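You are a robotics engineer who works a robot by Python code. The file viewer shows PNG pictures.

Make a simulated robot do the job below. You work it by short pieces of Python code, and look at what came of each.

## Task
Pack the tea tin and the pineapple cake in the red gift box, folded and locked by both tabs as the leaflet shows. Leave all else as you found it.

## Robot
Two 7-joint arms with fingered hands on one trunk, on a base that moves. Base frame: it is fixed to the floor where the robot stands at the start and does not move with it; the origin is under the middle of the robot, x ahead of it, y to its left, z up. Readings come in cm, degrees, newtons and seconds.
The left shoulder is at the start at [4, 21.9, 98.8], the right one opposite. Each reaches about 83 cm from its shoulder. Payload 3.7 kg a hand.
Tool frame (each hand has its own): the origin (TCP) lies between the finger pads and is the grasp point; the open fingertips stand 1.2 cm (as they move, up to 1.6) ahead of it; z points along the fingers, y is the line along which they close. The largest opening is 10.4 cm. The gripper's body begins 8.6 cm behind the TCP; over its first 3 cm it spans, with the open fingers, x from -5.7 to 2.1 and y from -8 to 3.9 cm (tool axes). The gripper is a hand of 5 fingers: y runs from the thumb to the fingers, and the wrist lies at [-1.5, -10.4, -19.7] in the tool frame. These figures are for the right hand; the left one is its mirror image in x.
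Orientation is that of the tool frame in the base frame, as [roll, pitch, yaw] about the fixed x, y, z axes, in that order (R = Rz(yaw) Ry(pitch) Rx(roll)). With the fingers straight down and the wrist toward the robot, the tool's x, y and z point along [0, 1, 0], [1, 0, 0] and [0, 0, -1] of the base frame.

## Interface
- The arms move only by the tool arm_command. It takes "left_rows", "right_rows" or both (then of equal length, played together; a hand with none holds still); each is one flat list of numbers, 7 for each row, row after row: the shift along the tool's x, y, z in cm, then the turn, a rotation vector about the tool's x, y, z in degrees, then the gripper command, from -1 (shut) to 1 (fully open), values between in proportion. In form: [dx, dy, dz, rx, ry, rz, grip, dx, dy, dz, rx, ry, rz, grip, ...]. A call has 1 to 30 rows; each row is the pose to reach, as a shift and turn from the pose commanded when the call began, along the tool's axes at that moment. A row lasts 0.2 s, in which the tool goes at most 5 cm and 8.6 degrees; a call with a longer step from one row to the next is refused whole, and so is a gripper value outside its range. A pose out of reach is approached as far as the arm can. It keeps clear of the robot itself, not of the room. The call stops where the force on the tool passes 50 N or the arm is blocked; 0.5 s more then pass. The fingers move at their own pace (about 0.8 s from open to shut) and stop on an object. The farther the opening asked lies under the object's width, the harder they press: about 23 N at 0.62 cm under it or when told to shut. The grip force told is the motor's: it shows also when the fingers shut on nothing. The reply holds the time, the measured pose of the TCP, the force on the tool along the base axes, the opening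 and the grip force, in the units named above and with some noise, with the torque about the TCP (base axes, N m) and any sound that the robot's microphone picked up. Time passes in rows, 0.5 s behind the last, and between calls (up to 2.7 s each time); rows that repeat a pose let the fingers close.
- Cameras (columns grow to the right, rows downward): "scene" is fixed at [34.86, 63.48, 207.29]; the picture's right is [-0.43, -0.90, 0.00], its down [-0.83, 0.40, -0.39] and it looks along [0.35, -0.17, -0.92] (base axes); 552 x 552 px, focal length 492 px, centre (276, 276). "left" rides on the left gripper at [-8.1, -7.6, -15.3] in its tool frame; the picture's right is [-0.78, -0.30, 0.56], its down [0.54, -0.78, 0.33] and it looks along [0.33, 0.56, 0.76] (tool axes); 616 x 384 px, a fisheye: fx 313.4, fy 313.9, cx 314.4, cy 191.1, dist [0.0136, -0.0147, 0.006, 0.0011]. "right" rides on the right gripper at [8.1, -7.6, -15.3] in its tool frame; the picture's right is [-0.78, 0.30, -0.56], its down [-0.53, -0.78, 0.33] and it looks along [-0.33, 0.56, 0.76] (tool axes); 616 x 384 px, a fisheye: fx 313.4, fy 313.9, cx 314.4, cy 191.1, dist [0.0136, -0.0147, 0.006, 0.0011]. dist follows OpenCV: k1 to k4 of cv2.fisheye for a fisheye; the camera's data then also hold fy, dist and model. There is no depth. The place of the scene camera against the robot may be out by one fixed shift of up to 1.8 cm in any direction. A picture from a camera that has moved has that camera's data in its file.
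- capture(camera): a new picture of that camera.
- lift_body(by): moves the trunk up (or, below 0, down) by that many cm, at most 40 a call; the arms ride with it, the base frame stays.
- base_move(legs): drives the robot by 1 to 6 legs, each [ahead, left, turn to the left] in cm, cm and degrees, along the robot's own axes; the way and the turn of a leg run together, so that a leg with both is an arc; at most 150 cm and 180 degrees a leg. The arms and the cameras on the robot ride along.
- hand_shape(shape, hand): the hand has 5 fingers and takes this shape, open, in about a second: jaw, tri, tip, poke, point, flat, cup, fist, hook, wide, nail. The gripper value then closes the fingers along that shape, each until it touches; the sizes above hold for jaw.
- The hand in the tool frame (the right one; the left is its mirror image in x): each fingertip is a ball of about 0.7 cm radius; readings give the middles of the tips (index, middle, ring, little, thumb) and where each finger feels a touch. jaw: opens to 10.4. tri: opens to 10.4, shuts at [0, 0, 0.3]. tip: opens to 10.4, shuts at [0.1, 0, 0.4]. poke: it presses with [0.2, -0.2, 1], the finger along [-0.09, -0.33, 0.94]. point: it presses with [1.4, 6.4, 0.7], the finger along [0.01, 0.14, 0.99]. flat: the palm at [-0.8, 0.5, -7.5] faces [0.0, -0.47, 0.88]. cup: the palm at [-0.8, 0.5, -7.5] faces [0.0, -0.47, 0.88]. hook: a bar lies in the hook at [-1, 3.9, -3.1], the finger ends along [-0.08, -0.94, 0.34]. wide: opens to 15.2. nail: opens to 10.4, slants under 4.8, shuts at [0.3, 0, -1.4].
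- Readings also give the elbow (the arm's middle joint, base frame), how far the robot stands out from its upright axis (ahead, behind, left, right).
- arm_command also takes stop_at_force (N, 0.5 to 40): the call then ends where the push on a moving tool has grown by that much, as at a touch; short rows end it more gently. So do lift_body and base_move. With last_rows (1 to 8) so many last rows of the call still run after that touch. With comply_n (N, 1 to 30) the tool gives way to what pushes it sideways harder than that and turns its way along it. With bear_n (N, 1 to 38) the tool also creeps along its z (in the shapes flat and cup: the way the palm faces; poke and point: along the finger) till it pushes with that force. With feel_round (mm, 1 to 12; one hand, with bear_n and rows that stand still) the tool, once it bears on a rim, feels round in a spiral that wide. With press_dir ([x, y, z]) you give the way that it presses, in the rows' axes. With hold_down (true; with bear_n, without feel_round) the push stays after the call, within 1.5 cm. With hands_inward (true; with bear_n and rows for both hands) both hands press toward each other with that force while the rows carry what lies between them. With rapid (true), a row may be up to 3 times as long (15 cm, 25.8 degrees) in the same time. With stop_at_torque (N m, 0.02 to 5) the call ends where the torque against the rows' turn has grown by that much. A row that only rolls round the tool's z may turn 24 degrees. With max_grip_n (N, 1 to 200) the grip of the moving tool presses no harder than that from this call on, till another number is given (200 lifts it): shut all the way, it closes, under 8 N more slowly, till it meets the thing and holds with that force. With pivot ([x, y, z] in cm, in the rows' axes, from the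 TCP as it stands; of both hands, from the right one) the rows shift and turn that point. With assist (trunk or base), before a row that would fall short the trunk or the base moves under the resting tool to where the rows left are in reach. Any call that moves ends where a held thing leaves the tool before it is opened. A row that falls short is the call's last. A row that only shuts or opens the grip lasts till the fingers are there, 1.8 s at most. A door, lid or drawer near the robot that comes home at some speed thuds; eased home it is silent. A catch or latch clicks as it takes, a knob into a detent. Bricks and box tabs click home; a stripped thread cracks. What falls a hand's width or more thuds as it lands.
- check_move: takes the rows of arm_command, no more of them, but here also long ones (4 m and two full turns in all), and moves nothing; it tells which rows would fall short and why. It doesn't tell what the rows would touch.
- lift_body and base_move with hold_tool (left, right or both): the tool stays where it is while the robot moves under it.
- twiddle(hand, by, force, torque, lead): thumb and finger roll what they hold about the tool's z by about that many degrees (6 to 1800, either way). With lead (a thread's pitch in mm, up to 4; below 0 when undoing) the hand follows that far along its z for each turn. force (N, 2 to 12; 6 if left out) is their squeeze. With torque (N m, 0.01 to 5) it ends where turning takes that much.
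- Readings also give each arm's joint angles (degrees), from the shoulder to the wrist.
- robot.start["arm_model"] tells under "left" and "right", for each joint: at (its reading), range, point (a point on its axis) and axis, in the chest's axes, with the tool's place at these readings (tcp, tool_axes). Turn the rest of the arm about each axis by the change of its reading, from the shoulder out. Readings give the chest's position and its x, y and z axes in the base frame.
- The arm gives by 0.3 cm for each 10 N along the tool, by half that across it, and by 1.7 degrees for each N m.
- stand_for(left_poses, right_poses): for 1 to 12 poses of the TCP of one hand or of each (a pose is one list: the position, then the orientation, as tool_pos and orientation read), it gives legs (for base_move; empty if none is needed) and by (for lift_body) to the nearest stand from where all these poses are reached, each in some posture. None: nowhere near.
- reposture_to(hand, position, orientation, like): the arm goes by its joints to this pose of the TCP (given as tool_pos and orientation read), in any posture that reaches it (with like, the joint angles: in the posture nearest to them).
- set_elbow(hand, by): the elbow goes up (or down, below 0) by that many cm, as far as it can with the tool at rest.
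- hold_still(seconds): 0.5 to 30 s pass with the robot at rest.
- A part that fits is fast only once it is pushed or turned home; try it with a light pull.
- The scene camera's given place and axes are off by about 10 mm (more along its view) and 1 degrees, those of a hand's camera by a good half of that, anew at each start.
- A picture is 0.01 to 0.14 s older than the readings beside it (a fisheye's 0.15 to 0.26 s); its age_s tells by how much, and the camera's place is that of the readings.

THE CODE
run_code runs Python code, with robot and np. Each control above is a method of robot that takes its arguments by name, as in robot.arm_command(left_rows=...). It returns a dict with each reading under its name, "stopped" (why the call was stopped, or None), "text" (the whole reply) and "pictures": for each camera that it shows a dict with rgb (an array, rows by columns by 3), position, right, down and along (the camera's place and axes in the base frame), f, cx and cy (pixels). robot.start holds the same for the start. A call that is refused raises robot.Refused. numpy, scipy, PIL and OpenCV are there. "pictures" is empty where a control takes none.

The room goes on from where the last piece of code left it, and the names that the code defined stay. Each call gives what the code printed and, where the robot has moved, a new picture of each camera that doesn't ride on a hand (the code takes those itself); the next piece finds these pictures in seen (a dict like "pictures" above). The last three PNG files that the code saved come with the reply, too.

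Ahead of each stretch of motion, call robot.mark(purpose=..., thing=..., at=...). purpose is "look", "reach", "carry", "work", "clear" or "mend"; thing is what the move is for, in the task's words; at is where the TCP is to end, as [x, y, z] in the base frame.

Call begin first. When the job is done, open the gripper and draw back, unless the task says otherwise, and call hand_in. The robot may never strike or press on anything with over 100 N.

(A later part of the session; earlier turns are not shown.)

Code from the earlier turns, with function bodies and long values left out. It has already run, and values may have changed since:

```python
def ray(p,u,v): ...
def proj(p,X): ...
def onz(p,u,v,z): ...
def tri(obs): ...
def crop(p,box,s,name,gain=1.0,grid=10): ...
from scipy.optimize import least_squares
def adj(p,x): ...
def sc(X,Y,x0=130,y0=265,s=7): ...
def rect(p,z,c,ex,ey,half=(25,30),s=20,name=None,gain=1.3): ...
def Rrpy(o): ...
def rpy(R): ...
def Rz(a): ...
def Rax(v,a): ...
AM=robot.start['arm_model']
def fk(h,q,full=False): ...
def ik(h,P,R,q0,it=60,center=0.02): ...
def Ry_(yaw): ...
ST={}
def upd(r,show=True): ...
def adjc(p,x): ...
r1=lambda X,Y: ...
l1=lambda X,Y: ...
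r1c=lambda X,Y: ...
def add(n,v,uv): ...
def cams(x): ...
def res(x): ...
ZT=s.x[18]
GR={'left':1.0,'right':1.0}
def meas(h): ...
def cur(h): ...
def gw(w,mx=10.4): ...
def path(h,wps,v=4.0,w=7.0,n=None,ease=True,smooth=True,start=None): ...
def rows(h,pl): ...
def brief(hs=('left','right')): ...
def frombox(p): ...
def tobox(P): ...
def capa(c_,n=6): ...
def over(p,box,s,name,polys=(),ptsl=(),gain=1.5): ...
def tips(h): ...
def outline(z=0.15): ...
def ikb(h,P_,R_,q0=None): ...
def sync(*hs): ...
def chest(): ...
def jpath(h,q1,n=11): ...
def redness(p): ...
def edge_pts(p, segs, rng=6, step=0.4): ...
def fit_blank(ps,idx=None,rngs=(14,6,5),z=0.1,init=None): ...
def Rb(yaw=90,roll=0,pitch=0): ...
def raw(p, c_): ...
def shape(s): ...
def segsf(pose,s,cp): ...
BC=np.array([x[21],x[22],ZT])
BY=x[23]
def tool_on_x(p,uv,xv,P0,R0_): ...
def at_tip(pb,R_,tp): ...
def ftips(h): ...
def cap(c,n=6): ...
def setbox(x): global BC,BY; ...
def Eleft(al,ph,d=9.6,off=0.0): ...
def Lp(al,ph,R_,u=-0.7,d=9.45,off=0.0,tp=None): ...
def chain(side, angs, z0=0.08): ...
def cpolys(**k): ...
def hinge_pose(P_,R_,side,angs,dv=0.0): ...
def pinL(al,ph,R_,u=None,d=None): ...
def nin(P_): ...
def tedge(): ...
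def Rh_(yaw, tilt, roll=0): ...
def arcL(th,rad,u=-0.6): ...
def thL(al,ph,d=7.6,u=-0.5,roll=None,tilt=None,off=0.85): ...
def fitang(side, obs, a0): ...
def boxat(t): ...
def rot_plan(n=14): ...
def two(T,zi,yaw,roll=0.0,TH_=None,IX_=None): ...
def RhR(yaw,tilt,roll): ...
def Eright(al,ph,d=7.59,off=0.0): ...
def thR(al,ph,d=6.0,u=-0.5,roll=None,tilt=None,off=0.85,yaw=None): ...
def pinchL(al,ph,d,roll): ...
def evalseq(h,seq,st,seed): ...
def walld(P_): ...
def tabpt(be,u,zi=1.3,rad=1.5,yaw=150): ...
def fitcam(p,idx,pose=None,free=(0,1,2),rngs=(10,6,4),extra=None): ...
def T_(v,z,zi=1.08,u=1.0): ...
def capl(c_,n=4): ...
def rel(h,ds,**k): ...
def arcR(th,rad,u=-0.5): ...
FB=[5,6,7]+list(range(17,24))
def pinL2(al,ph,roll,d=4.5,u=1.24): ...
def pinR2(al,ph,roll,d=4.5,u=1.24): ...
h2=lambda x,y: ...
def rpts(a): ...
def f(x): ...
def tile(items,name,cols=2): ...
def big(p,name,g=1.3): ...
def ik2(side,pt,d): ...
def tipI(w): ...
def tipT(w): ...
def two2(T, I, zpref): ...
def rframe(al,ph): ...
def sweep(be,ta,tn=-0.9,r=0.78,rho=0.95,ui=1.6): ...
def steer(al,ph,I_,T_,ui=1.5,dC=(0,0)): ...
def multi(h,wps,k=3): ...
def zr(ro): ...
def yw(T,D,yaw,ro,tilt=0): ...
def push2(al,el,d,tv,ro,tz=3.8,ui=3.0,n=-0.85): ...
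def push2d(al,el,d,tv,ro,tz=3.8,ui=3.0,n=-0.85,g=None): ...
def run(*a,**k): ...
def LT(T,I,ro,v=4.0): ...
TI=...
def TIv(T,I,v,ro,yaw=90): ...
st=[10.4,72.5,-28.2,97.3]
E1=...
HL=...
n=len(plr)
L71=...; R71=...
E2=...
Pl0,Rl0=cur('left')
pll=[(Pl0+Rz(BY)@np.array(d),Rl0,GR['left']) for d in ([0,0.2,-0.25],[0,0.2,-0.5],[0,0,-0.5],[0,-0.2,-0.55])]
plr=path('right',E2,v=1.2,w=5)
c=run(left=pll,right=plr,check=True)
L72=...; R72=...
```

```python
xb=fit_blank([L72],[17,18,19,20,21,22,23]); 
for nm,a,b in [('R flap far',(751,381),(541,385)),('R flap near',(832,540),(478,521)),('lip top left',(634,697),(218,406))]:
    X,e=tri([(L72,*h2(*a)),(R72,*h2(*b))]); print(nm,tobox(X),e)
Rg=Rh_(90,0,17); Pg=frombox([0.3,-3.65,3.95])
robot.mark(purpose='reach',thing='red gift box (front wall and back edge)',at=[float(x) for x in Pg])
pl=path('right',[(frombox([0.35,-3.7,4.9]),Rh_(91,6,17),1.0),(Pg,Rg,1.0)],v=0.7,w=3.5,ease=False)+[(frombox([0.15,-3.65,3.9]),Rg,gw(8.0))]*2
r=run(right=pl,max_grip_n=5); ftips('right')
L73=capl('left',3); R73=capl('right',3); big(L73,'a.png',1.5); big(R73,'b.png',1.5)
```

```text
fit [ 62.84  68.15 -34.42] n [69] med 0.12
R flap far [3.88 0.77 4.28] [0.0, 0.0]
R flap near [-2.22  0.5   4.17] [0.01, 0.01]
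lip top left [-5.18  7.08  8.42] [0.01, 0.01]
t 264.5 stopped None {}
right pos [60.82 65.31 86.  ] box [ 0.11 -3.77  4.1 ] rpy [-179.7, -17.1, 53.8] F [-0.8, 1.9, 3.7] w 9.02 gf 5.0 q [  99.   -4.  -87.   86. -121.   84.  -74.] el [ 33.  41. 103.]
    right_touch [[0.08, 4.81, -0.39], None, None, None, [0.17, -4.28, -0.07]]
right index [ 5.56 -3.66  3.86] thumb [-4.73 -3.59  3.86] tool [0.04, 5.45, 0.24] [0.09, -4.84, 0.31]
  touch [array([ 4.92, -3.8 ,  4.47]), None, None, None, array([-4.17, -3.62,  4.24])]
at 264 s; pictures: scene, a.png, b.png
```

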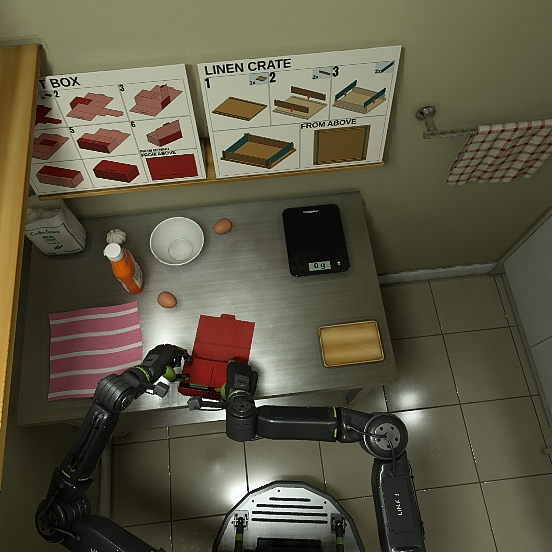

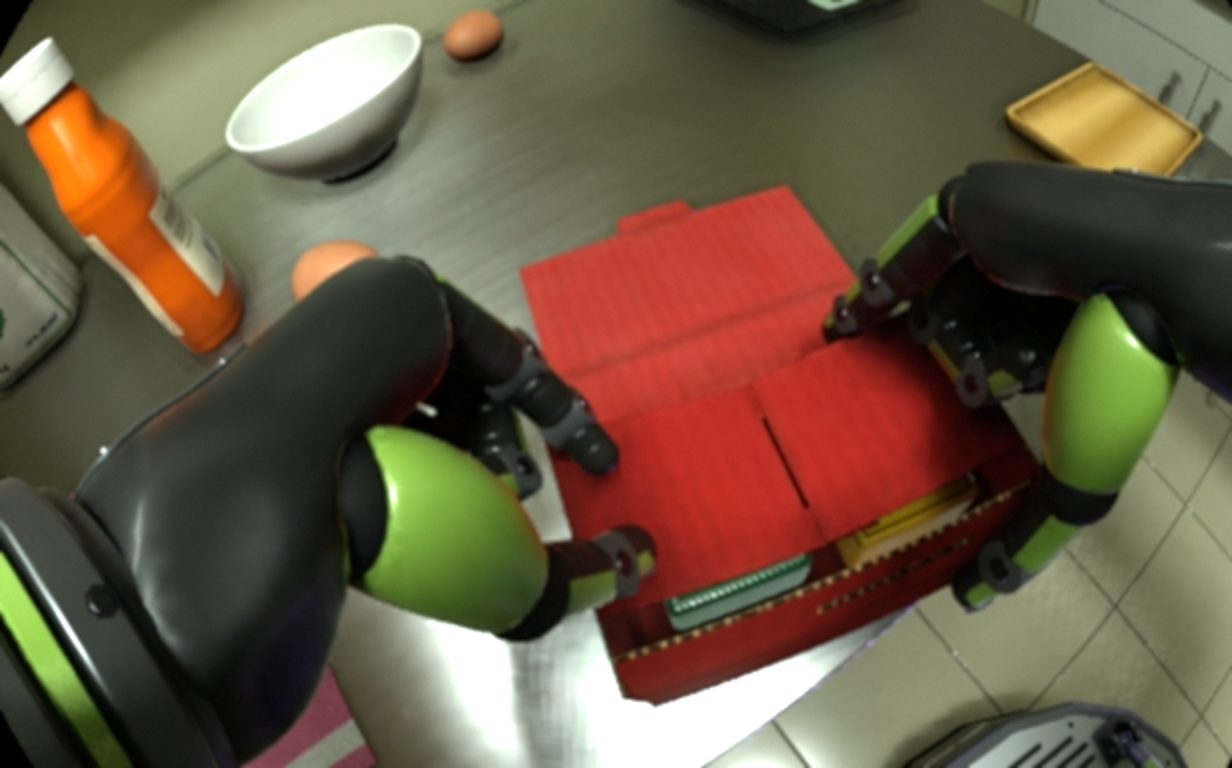

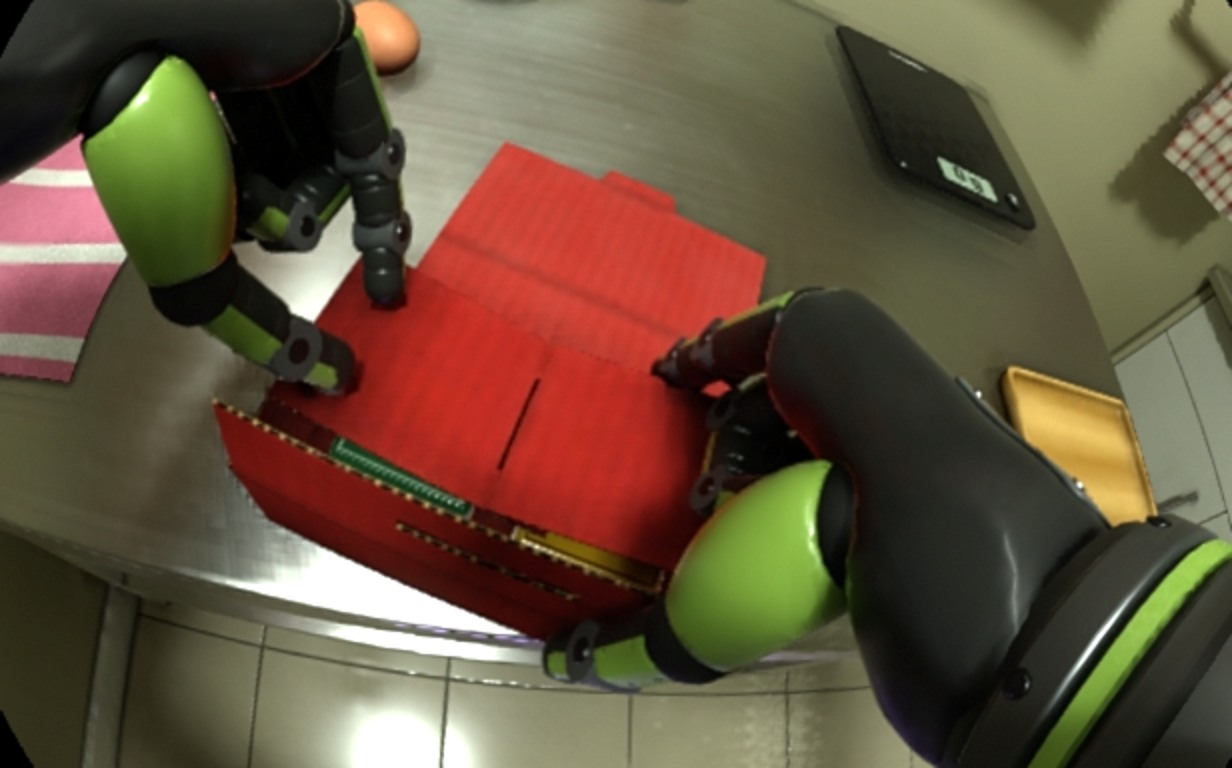

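```python
BK=[17,18,19,20,21,22,23]
xl=fit_blank([L73],BK); xr=fit_blank([R73],BK); xb=fit_blank([L73,R73],BK); setbox(xb); ftips('right')
sync('left','right'); P0,R0_=cur('right'); GRIP0=(tobox(P0),Rz(-BY)@R0_)
SL=3.3
def tiltpose(th,du=0.0,dz=0.0):
    Q=Rax([0,1,0],-th) if abs(th)>1e-6 else np.eye(3); pv=np.array([-4.6,0,0.0]); return (frombox(pv+Q@(GRIP0[0]-pv)+[du,0,dz]),Rz(BY)@Q@GRIP0[1])
plr=[(P0,R0_,GR['right'])]*2+path('right',[tiltpose(0,SL*0.5),tiltpose(3,SL),tiltpose(13,SL)],v=0.7,w=2.2)
Pl0,Rl0=cur('left'); Rl=Rh_(90,0,-15)
wl=[(Pl0+Rz(BY)@np.array([0.3,0.8,2.6]),Rl0),(frombox([10,5.5,11]),Rh_(90,0,-22),gw(3.0)),(at_tip([19.8+SL,0,7.6],Rl,tipI(4.0)),Rl,gw(4.0))]
pll=path('left',wl,n=len(plr)); print(len(plr),tobox(plr[-1][0]))
c=run(left=pll,right=plr,check=True)
if c['text'].startswith('every row'):
    robot.mark(purpose='reach',thing='lid of the red gift box',at=[float(x) for x in wl[-1][0]])
    r=run(left=pll,right=plr); setbox([*frombox([SL,0,0])[:2],BY]); ftips('right'); ftips('left')
    L74=capl('left',3); R74=capl('right',3); big(L74,'a.png',1.5); big(R74,'b.png',1.5)
```

```text
fit [ 62.99  68.27 -34.21] n [69] med 0.13
fit [ 63.51  68.23 -34.6 ] n [71] med 0.18
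fit [ 63.31  68.36 -35.05] n [71, 68] med 1.09
right index [ 5.17 -3.92  3.86] thumb [-5.12 -3.66  3.86] tool [0.04, 5.45, 0.24] [0.09, -4.84, 0.31]
  touch [array([ 4.53, -4.06,  4.47]), None, None, None, array([-4.56, -3.71,  4.24])]
12 [ 1.98 -3.93  4.97]
CHECK 12 every row is in reach
left fingertips at the last pose, as now bent (base frame): [[81.2, 55.7, 88.9], [80.8, 58.6, 93.7], [81.5, 60.2, 94.0], [82.2, 61.3, 94.4], [78.5, 57.6, 89.1]]
right fingertips at the last pose, as now bent (base frame): [[67.2, 60.9, 87.8], [60.2, 62.9, 91.3], [58.9, 61.7, 91.6], [58.1, 60.7, 91.9], [59.1, 67.0, 85.5]]
t 267.5 stopped stopped in row 12 (right hand): the held thing left the tool; the commanded pose is now the measured one {'stopped in row 12 (right hand)': 'the held thing left the tool; the commanded pose is now the measured one'}
left pos [79.81 57.46 89.72] box [19.77  0.55  7.82] rpy [-179.3, 15.2, 54.8] F [-0.7, 0.5, 0.0] w 4.01 gf 0.0 q [ 86.  27. -53.  54.  69. -77.  18.] el [56. 88. 97.]
right pos [62.91 64.07 86.82] box [ 2.14 -3.74  4.92] rpy [167.6, -16.7, 57.6] F [0.5, 0.5, 1.0] w 8.27 gf 5.3 q [ 101.   -5.  -92.   88. -131.   83.  -71.] el [ 33.  41. 104.]
    right_touch [None, None, None, None, [0.16, -3.38, -3.89]]
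right index [ 3.07 -3.57  5.24] thumb [-4.9  -3.55  3.75] tool [0.07, 4.2, 0.6] [0.02, -3.9, 0.4]
  touch [None, None, None, None, array([-5.26, -4.67,  7.91])]
left index [19.22  0.38  7.32] thumb [13.81  0.47  7.57] tool [-0.03, 2.76, 0.49] [-0.02, -2.66, 0.3]
at 267 s; pictures: scene, a.png, b.png
```

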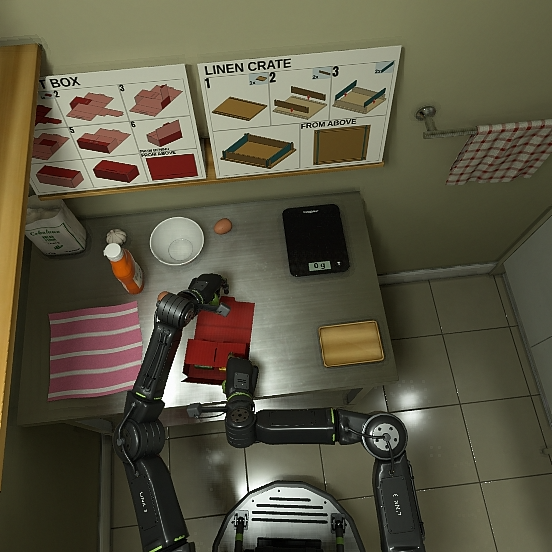

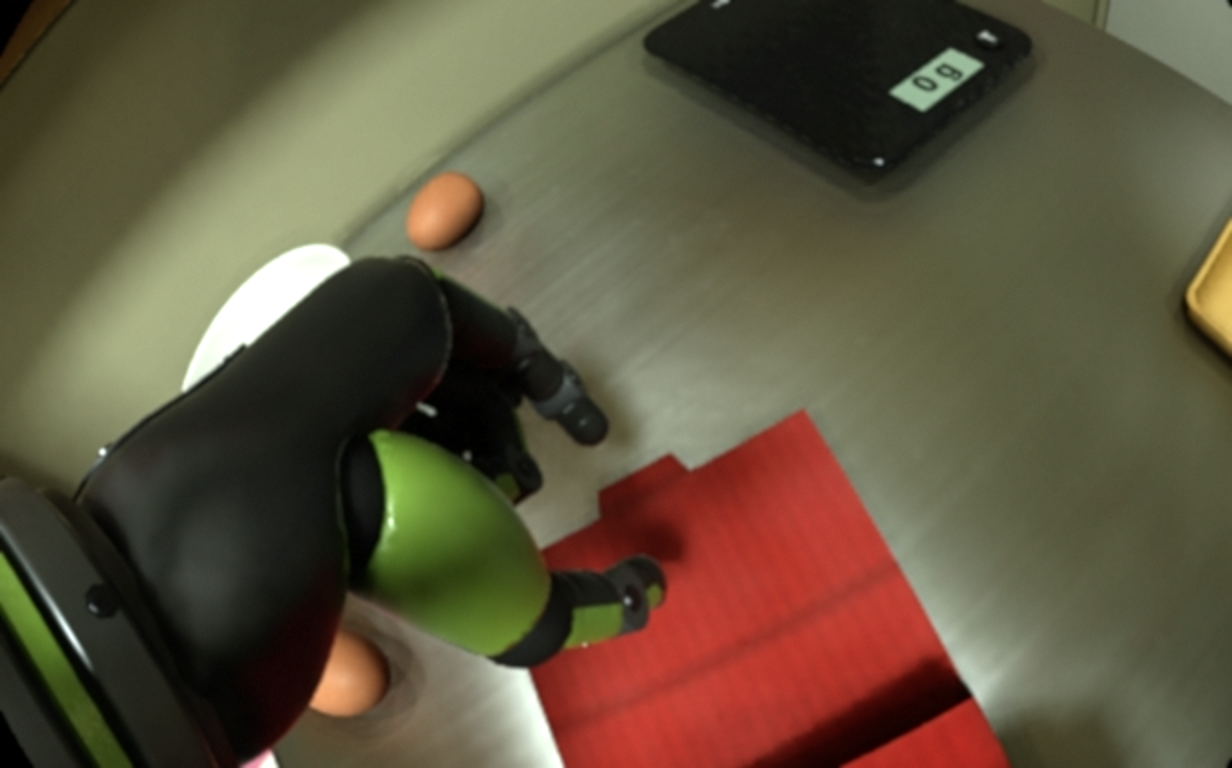

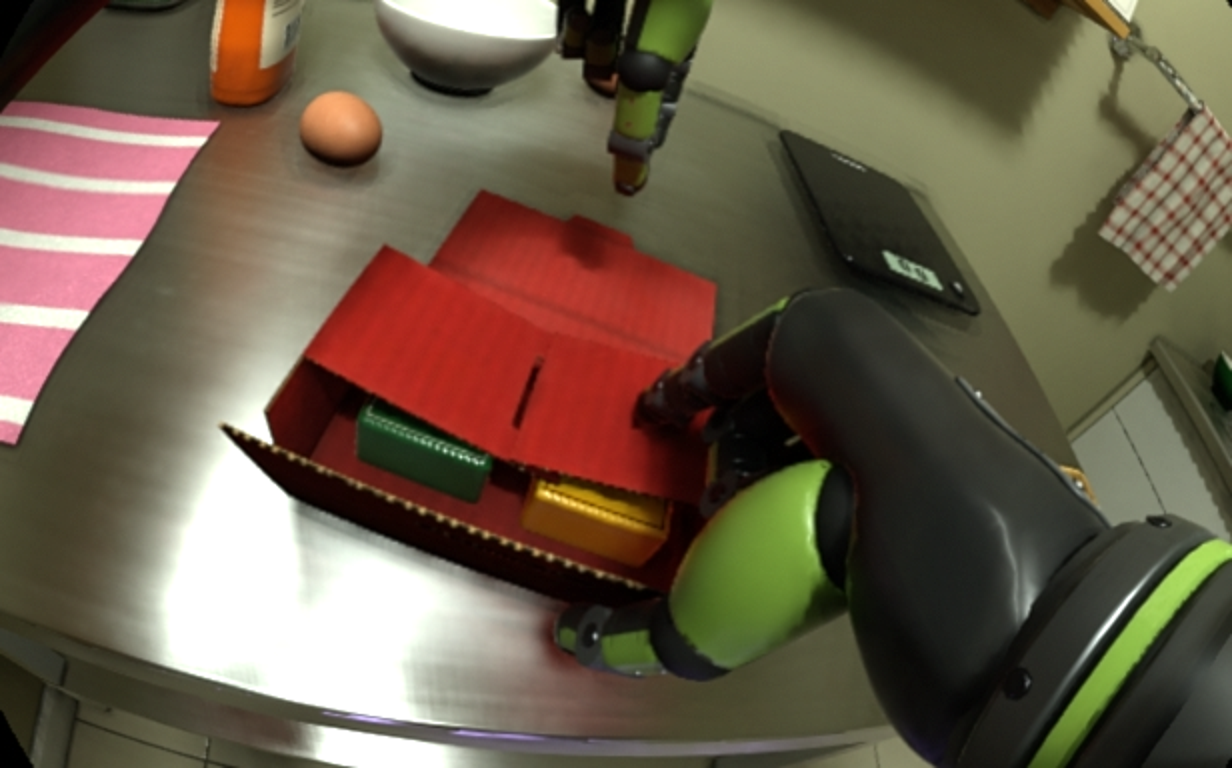

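```python
c1=onz(L74,*h2(803,408),ZT+0.1); c2=onz(R74,*h2(483,190),ZT+0.1); c3=onz(R74,*h2(717,283),ZT+0.1); print(tobox(c1),tobox(c2),tobox(c3))
ini=[*frombox([0.8,0,0])[:2],BY]
xl=fit_blank([L74],BK,init=ini); xr=fit_blank([R74],BK[1:],init=ini); setbox(xl); print('nin',nin(BC)); ftips('right'); ftips('left')
aR=fitang('R',[(R74,1,1,h2(503,458)),(R74,1,2,h2(555,333))],[95,92]); print(Eright(*aR))
aL=fitang('L',[(R74,0,1,h2(265,410)),(R74,1,0,h2(304,355)),(R74,1,3,h2(386,245))],[88,98]); print(Eleft(*aL,7.7))
aFr=fitang('F',[(R74,1,2,h2(221,424))],[80,0])
over(R74,(90,80,390,330),4,'a.png',cpolys(L=aL,R=list(aR)+[90],F=aFr,B=[0,0,0]),gain=1.5)
crop(R74,(220,150,320,250),9,'b.png',1.7)
```

```text
[19.3  -6.66  0.1 ] [18.63  8.7   0.1 ] [19.88 -6.44  0.1 ]
fit [ 67.2   65.34 -31.33] n [73] med 0.21
fit [ 67.77  65.36 -31.07] n [56] med 0.09
nin 9.95304992927386
right index [ 1.23 -3.42  5.24] thumb [-6.72 -2.87  3.75] tool [0.07, 4.2, 0.6] [0.02, -3.9, 0.4]
  touch [None, None, None, None, array([-7.15, -3.97,  7.91])]
left index [17.61 -0.52  7.32] thumb [12.21 -0.08  7.57] tool [-0.03, 2.76, 0.49] [-0.02, -2.66, 0.3]
R angles [101.43  87.12] res [ 1.2  0.1 -1.4 -0.2]
[0.89 3.65]
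L angles [80.77 98.  ] res [-0.3  1.8 -0.8  1.5 -0.4  1.5]
[0.59 4.77]
F angles [71.74  0.  ] res [1.5 0.7]
at 267 s; pictures: a.png, b.png
```

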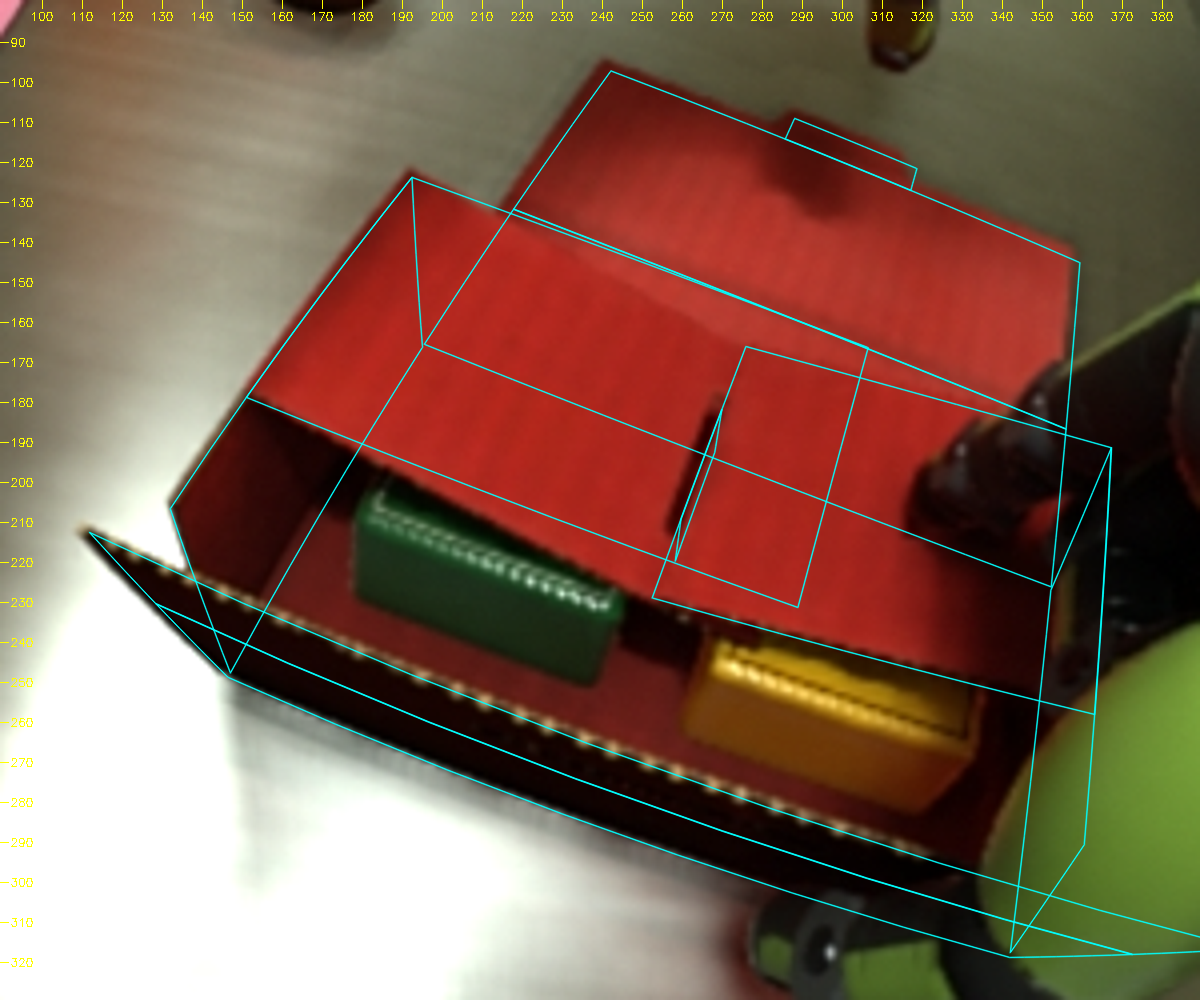

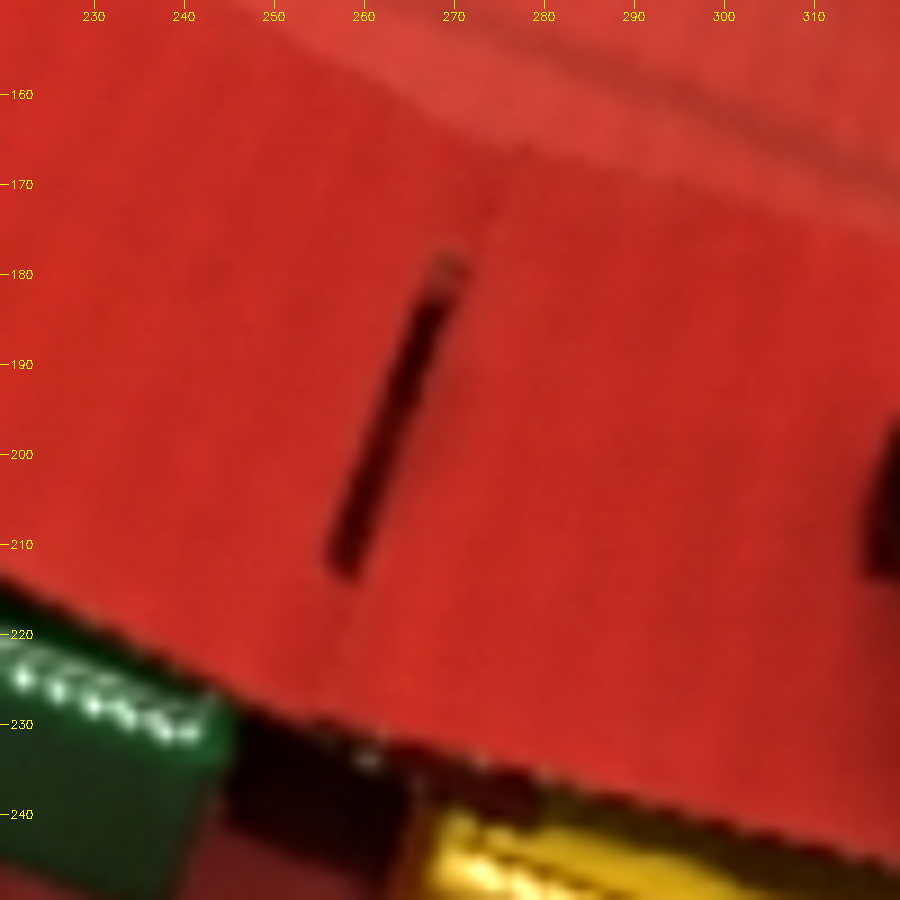

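```python
xb=(np.array(xl)+np.array(xr))/2; xb[:2]=0.7*np.array(xl[:2])+0.3*np.array(xr[:2]); setbox(xb)
def byI(I,tilt,ro,yaw=90,tp=np.array([0.04,5.45,0.24])):
    R_=Rh_(yaw,tilt,ro); return (at_tip(I,R_,tp),R_)
W1=[(*byI([4.6,-3.3,6.0],11,17),1.0),(*byI([5.65,-3.3,5.4],9,17),1.0),(*byI([5.65,-3.3,3.55],4,17),1.0)]
Pc=W1[-1][0]+Rz(BY)@np.array([-0.25,0,0])
sync('right'); pl=path('right',W1,v=0.7,w=3.5,ease=False)+[(Pc,W1[-1][1],gw(7.8))]*2
for w_ in W1: print('thumb',tobox(w_[0]+w_[1]@np.array([0.14,-6.17,0.04])))
robot.mark(purpose='mend',thing='red gift box (front wall and back edge)',at=[float(x) for x in Pc])
r=run(right=pl,max_grip_n=10); ftips('right')
L75=capl('left',3); R75=capl('right',3); big(R75,'b.png',1.5)
```

```text
thumb [-6.84 -2.61  4.1 ]
thumb [-5.86 -2.73  3.88]
thumb [-5.96 -3.03  2.99]
t 270.0 stopped None {}
right pos [65.77 62.34 85.37] box [ 0.19 -3.4   3.47] rpy [175.3, -17.3, 59.2] F [1.5, -0.2, 1.4] w 9.04 gf 9.7 q [  98.   -4.  -90.   78. -124.   75.  -83.] el [ 33.  40. 102.]
    right_touch [[0.13, 4.88, -0.45], None, None, None, [0.23, -4.12, -1.99]]
right index [ 5.77 -3.3   3.69] thumb [-4.68 -3.    2.72] tool [0.12, 5.58, 0.27] [0.19, -4.92, 0.44]
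  touch [array([ 5.02, -3.5 ,  4.32]), None, None, None, array([-4.08, -3.7 ,  5.11])]
at 270 s; pictures: scene, b.png
```

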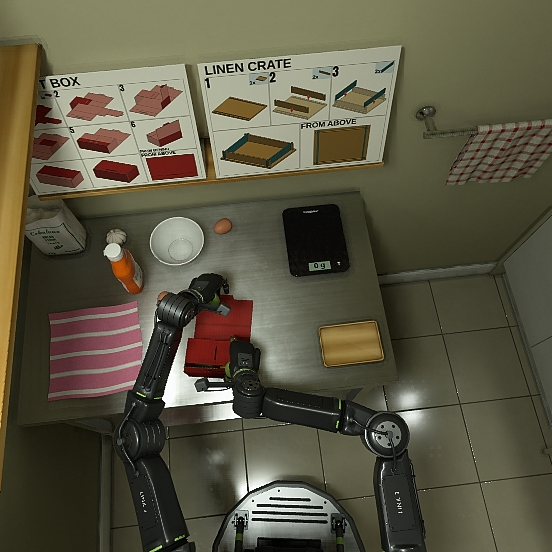

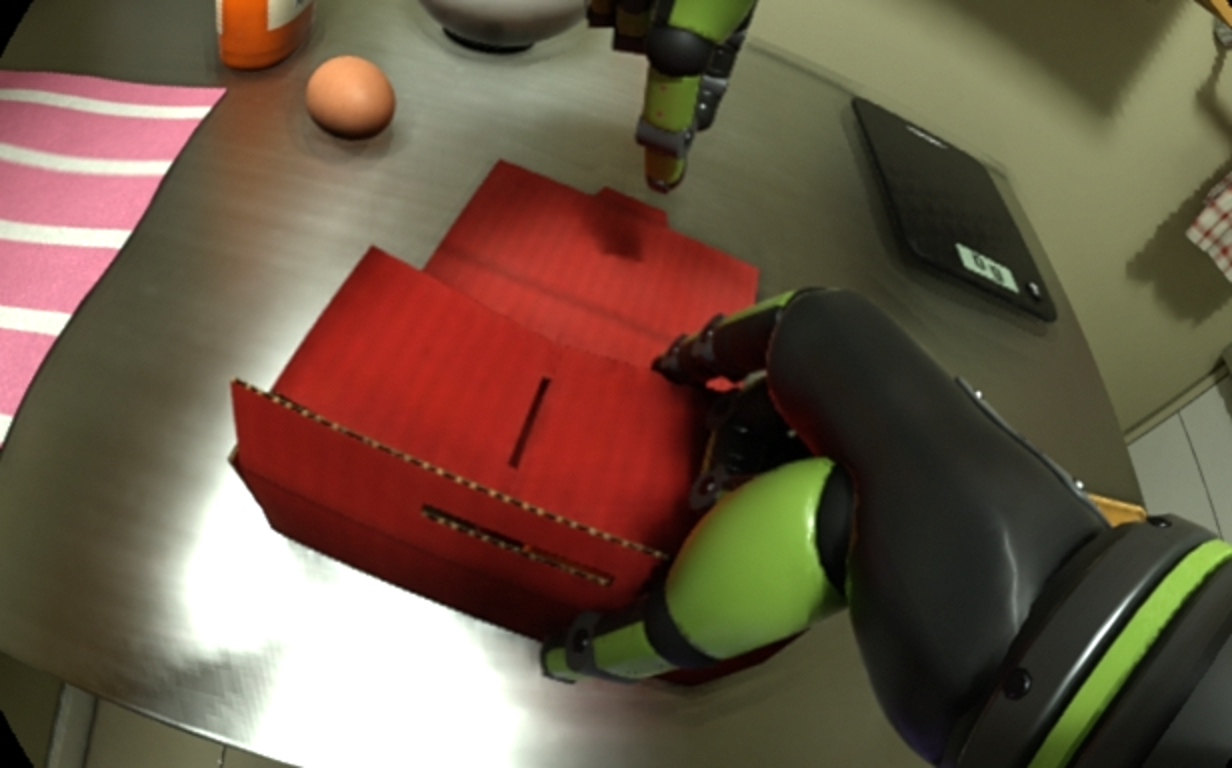

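```python
ini=[*frombox([0.5,0,0])[:2],BY]
xl=fit_blank([L75],BK,init=ini); xr=fit_blank([R75],BK[1:],init=ini)
xb=(np.array(xl)+np.array(xr))/2; xb[:2]=0.7*np.array(xl[:2])+0.3*np.array(xr[:2]); setbox(xb); ftips('right')
def TI2(T,I,v,ro): return two2([T[0],v[0],T[1]],[I[0],v[1],I[1]],zr(ro))
vv=(-3.3,-3.3)
W2=[TI2((-5.55,4.2),(5.3,3.5),vv,17),TI2((-5.35,5.8),(5.2,3.35),vv,17),TI2((-4.6,6.5),(5.1,3.25),vv,17),TI2((-3.7,6.45),(4.95,3.2),vv,17),TI2((-3.0,5.95),(4.8,3.15),vv,17)]
q=ST['right_joint angles']
for P_,R_,g in W2:
    o=ikb('right',P_,R_,q); q=o[0]; print(tobox(P_),rpy(R_).round(),round((g+1)*5.2,2),o,'cam',tobox(P_+R_@np.array([8.1,-7.6,-15.3])).round(),'ring',tobox(P_+R_@np.array([-3.3,2,-2.8])).round(1),'wrist',tobox(P_+R_@np.array([-1.5,-10.4,-19.7])).round())
Pm,Rm=meas('left'); print('left cam',tobox(L75['position']),'wrist',tobox(Pm+Rm@np.array([1.5,-10.4,-19.7])),'elbow',tobox(ST['left_elbow']))
sync('right'); GR['right']=gw(9.4); pl=path('right',W2,v=0.6,w=3.5); print(len(pl)); run(right=pl,check=True)
```

```text
fit [ 67.63  64.88 -29.19] n [71] med 0.14
fit [ 67.9   64.97 -29.01] n [59] med 0.08
right index [ 5.14 -3.29  3.69] thumb [-5.3  -2.61  2.72] tool [0.12, 5.58, 0.27] [0.19, -4.92, 0.44]
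  touch [array([ 4.37, -3.46,  4.32]), None, None, None, array([-4.72, -3.33,  5.11])]
[-0.1  -3.42  4.18] [-177.  -17.   60.] 9.49 (array([ 105.,   -4.,  -96.,   71., -106.,   67.,  -91.]), np.float64(0.0), 19, array([ 33.,  40., 106.])) cam [-7. -0. 22.] ring [ 2.  -7.4  5.8] wrist [-10. -11.  23.]
[ 0.   -3.42  4.89] [-167.  -17.   57.] 9.45 (array([ 104.,   -7.,  -93.,   61.,  -95.,   70., -101.]), np.float64(0.0), 16, array([ 33.,  42., 105.])) cam [-4. -0. 23.] ring [ 2.3 -7.4  6.1] wrist [ -6. -11.  25.]
[ 0.36 -3.43  5.18] [-161.  -17.   55.] 8.85 (array([ 103.,   -9.,  -91.,   52.,  -89.,   73., -108.]), np.float64(0.0), 14, array([ 34.,  43., 105.])) cam [-2. -0. 24.] ring [ 2.8 -7.4  6.2] wrist [ -4. -11.  26.]
[ 0.74 -3.43  5.13] [-159.  -17.   54.] 7.86 (array([ 103.,  -10.,  -91.,   48.,  -87.,   74., -110.]), np.float64(0.0), 13, array([ 34.,  44., 104.])) cam [-1. -0. 24.] ring [ 3.2 -7.4  6. ] wrist [ -3. -11.  26.]
[ 1.01 -3.43  4.86] [-160.  -17.   55.] 6.91 (array([ 102.,  -10.,  -91.,   48.,  -88.,   74., -110.]), np.float64(0.0), 13, array([ 34.,  44., 104.])) cam [-1. -0. 23.] ring [ 3.4 -7.4  5.8] wrist [ -3. -11.  26.]
left cam [ 6.02 -3.98 24.19] wrist [ 4.8   7.11 26.48] elbow [-21.45  13.99  15.2 ]
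9
CHECK 9 every row is in reach
right fingertips at the last pose, as now bent (base frame): [[71.3, 59.2, 84.6], [66.6, 58.8, 91.2], [65.6, 57.4, 91.6], [65.0, 56.3, 91.9], [62.8, 64.2, 88.0]]
at 270 s; pictures: scene
```

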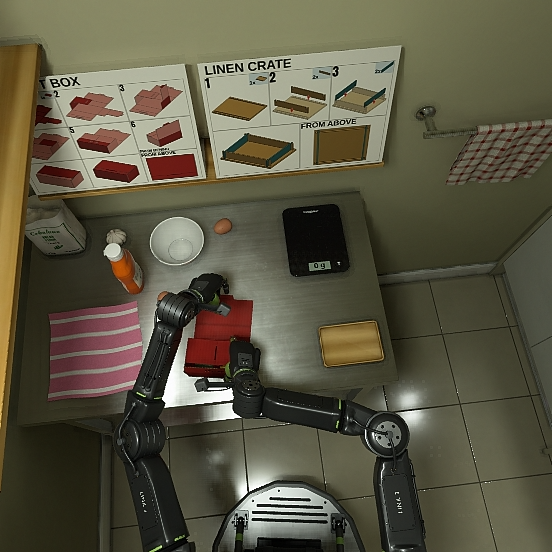

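```python
W2=[TI2((-5.55,4.2),(5.3,3.5),(-3.0,-3.3),18),TI2((-5.35,5.8),(5.2,3.35),(-3.4,-3.3),20),TI2((-4.6,6.5),(5.1,3.25),(-3.8,-3.3),22),TI2((-3.7,6.45),(4.95,3.2),(-4.0,-3.3),23),TI2((-3.05,5.85),(4.8,3.05),(-4.0,-3.3),23)]
P0,R0_=cur('right'); pl=[(P0,R0_,gw(9.4))]+path('right',W2,v=0.55,w=3.2)
robot.mark(purpose='work',thing='lip of the red gift box',at=[float(x) for x in W2[-1][0]])
r=run(right=pl,max_grip_n=8); ftips('right')
L76=capl('left',3); R76=capl('right',3); big(R76,'b.png',1.5); big(L76,'a.png',1.5)
```

```text
t 272.9 stopped None {}
right pos [66.56 61.35 87.04] box [ 0.73 -3.66  5.14] rpy [-159.1, -22.8, 57.0] F [-2.8, 1.1, 7.5] w 9.31 gf 7.9 q [  98.   -5.  -83.   54.  -93.   72. -112.] el [ 33.  41. 102.]
    right_touch [[0.12, 4.58, -0.55], None, None, None, [0.22, -4.2, -2.2]]
right index [ 5.57 -3.08  3.1 ] thumb [-4.22 -3.82  6.65] tool [0.05, 5.28, 0.38] [0.13, -5.16, 0.28]
  touch [array([ 5.23, -3.43,  4.16]), None, None, None, array([-2.49, -4.62,  8.5 ])]
at 273 s; pictures: scene, b.png, a.png
```

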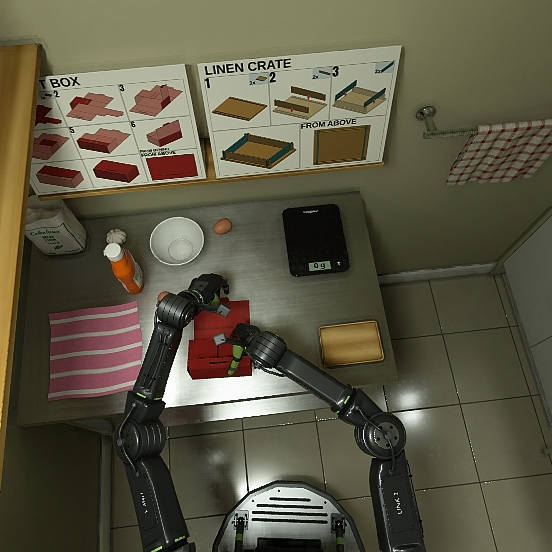

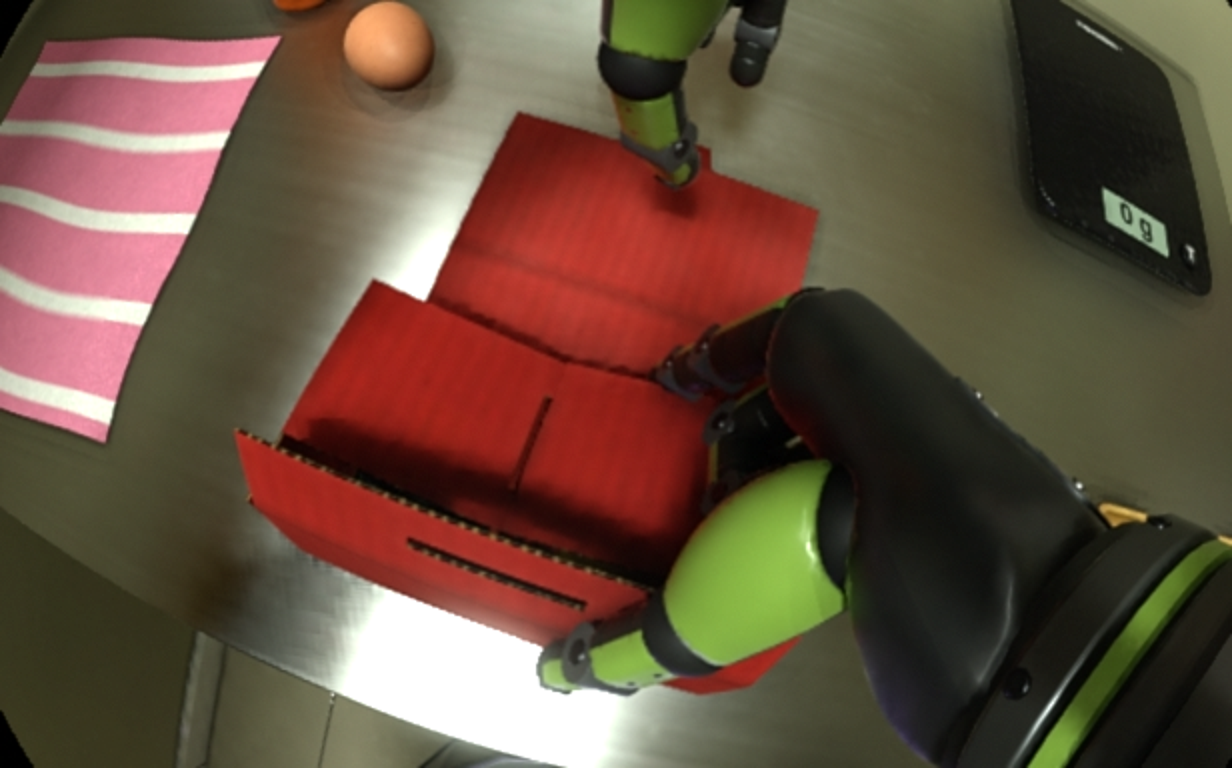

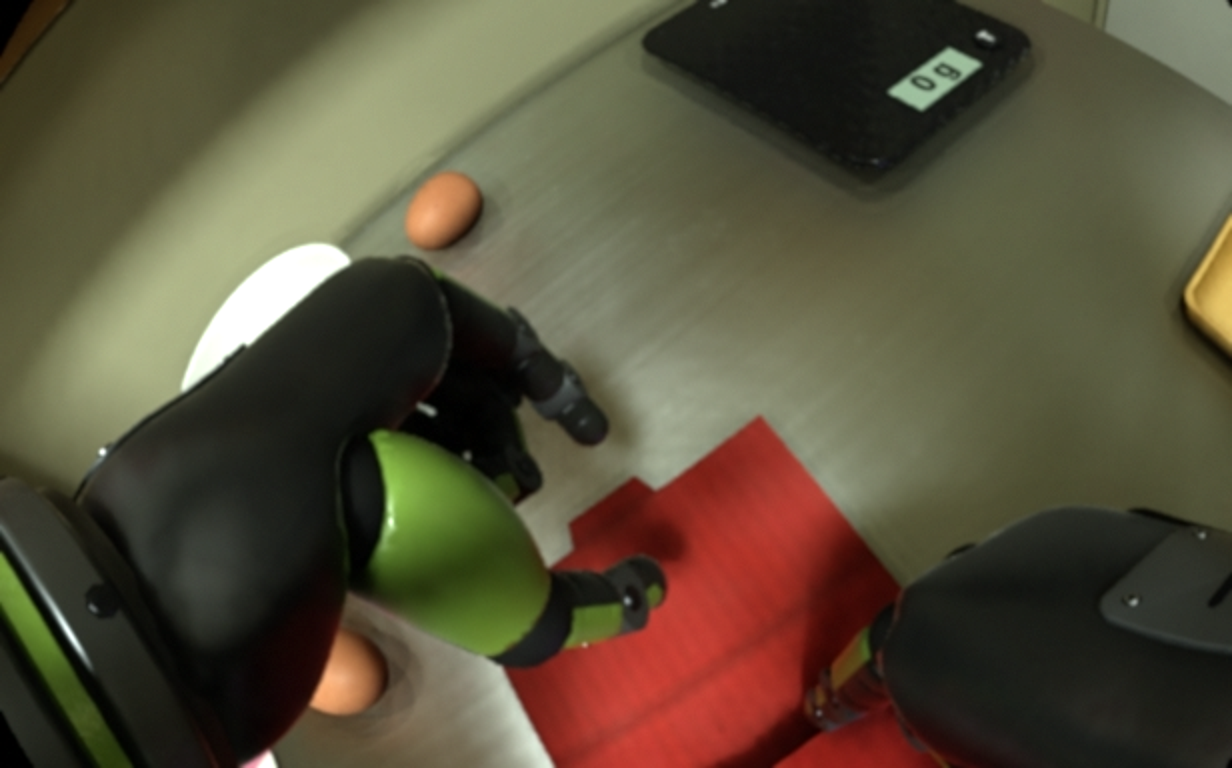

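```python
ini=[*frombox([0.4,0,0])[:2],BY+2]
xl=fit_blank([L76],BK,init=ini); xr=fit_blank([R76],BK[1:],init=ini)
xb=(np.array(xl)+np.array(xr))/2; xb[:2]=0.7*np.array(xl[:2])+0.3*np.array(xr[:2]); setbox(xb); ftips('right')
aFr=fitang('F',[(R76,1,2,h2(236,430)),(R76,0,2,h2(251,499))],[90,30])
W2=[TI2((-4.9,7.9),(5.05,3.25),(-3.9,-3.3),23),TI2((-3.9,7.8),(5.0,3.2),(-4.0,-3.3),23),TI2((-3.05,7.05),(4.9,3.15),(-4.0,-3.3),23),TI2((-2.65,5.85),(4.8,3.05),(-4.0,-3.3),23)]
q=ST['right_joint angles']
for P_,R_,g in W2:
    o=ikb('right',P_,R_,q); q=o[0]; print(tobox(P_),rpy(R_).round(),round((g+1)*5.2,2),o[:3],'cam',tobox(P_+R_@np.array([8.1,-7.6,-15.3])).round())
print('left cam',tobox(L76['position']))
sync('right'); GR['right']=gw(9.6); pl=path('right',W2,v=0.5,w=3.0); print(len(pl)); c=run(right=pl,check=True)
```

```text
fit [ 66.54  64.63 -22.63] n [58] med 0.23
fit [ 66.67  64.62 -22.51] n [50] med 0.12
right index [ 6.12 -3.01  3.1 ] thumb [-3.69 -2.63  6.65] tool [0.05, 5.28, 0.38] [0.13, -5.16, 0.28]
  touch [array([ 5.74, -3.31,  4.16]), None, None, None, array([-2.06, -3.62,  8.5 ])]
F angles [108.75  13.09] res [17.2 12.6 19.4  6.6]
[ 0.22 -3.76  5.85] [-153.  -23.   60.] 9.62 (array([ 100.,   -6.,  -86.,   48.,  -81.,   74., -121.]), np.float64(0.0), 17) cam [ 0. -3. 25.]
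[ 0.71 -3.81  5.77] [-151.  -23.   59.] 8.66 (array([ 100.,   -9.,  -86.,   41.,  -79.,   76., -125.]), np.float64(0.0), 14) cam [ 2. -3. 25.]
[ 1.08 -3.81  5.37] [-152.  -23.   61.] 7.5 (array([  99.,   -9.,  -86.,   41.,  -80.,   75., -126.]), np.float64(0.0), 14) cam [ 2. -3. 24.]
[ 1.2  -3.8   4.74] [-159.  -23.   64.] 6.61 (array([  99.,   -5.,  -87.,   51.,  -85.,   70., -122.]), np.float64(0.0), 18) cam [-0. -3. 24.]
left cam [ 6.45 -3.82 24.07]
8
CHECK 8 every row is in reach
right fingertips at the last pose, as now bent (base frame): [[71.0, 59.3, 84.1], [66.7, 57.0, 91.0], [66.0, 55.4, 90.9], [65.5, 54.2, 90.9], [61.6, 62.2, 87.7]]
at 273 s; pictures: scene
```

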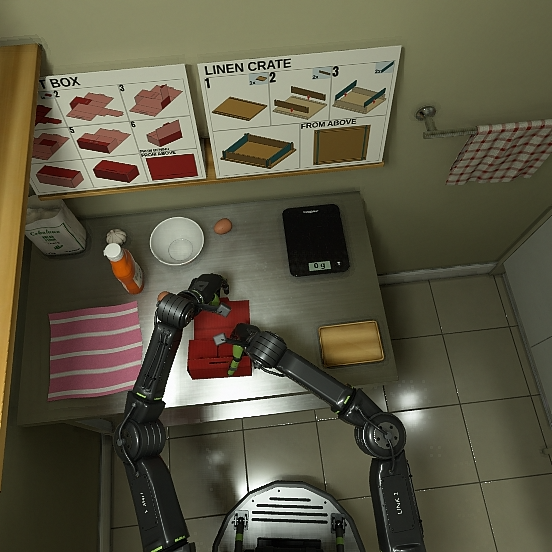

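```python
def tipb(p,th,pu=4.55):
    pv=np.array([pu,0,0.08]); return pv+Rax([0,1,0],th if abs(th)>1e-6 else 1e-6)@(np.array(p)-pv)
def f(x):
    th,ph,aL_=x; F=chain('F',[90,ph]); Lc=chain('L',[aL_,100])
    pts_=[(F[1][2],h2(236,430)),(F[0][2],h2(251,499)),(Lc[0][2],h2(375,279)),(F[0][3],h2(293,540))]
    return np.concatenate([proj(R76,frombox(tipb(p,th)))[0]-uv for p,uv in pts_])
s=least_squares(f,[15,20,85]); print(s.x,s.fun.round(1)); th=s.x[0]
pol=[[frombox(tipb(p,th)) for p in poly] for sd,a in (('F',[90,s.x[1]]),('L',[s.x[2],100]),('R',[182-s.x[2],92])) for poly in chain(sd,a)]+cpolys(B=[0,0,0])
over(R76,(100,40,430,360),3,'a.png',pol,gain=1.6)
S76=capl('scene'); crop(S76,(170,285,280,395),9,'b.png',1.7)
print([tobox(t).round(2) for t in tips('right')], tipb([-4.55,0,5.08],th),tipb([4.45,0,4.3],th))
```

```text
[17.05 18.18 83.14] [-2.  -1.7  1.7  0.3  0.2 -0.8  5.2  2.6]
[array([ 6.12, -3.01,  3.1 ]), array([ 2.55, -6.33,  9.94]), array([ 2.26, -8.02,  9.93]), array([ 2.21, -9.33,  9.88]), array([-3.69, -2.63,  6.65])] [-2.68  0.    7.53] [5.69 0.   4.14]
at 273 s; pictures: a.png, b.png
```

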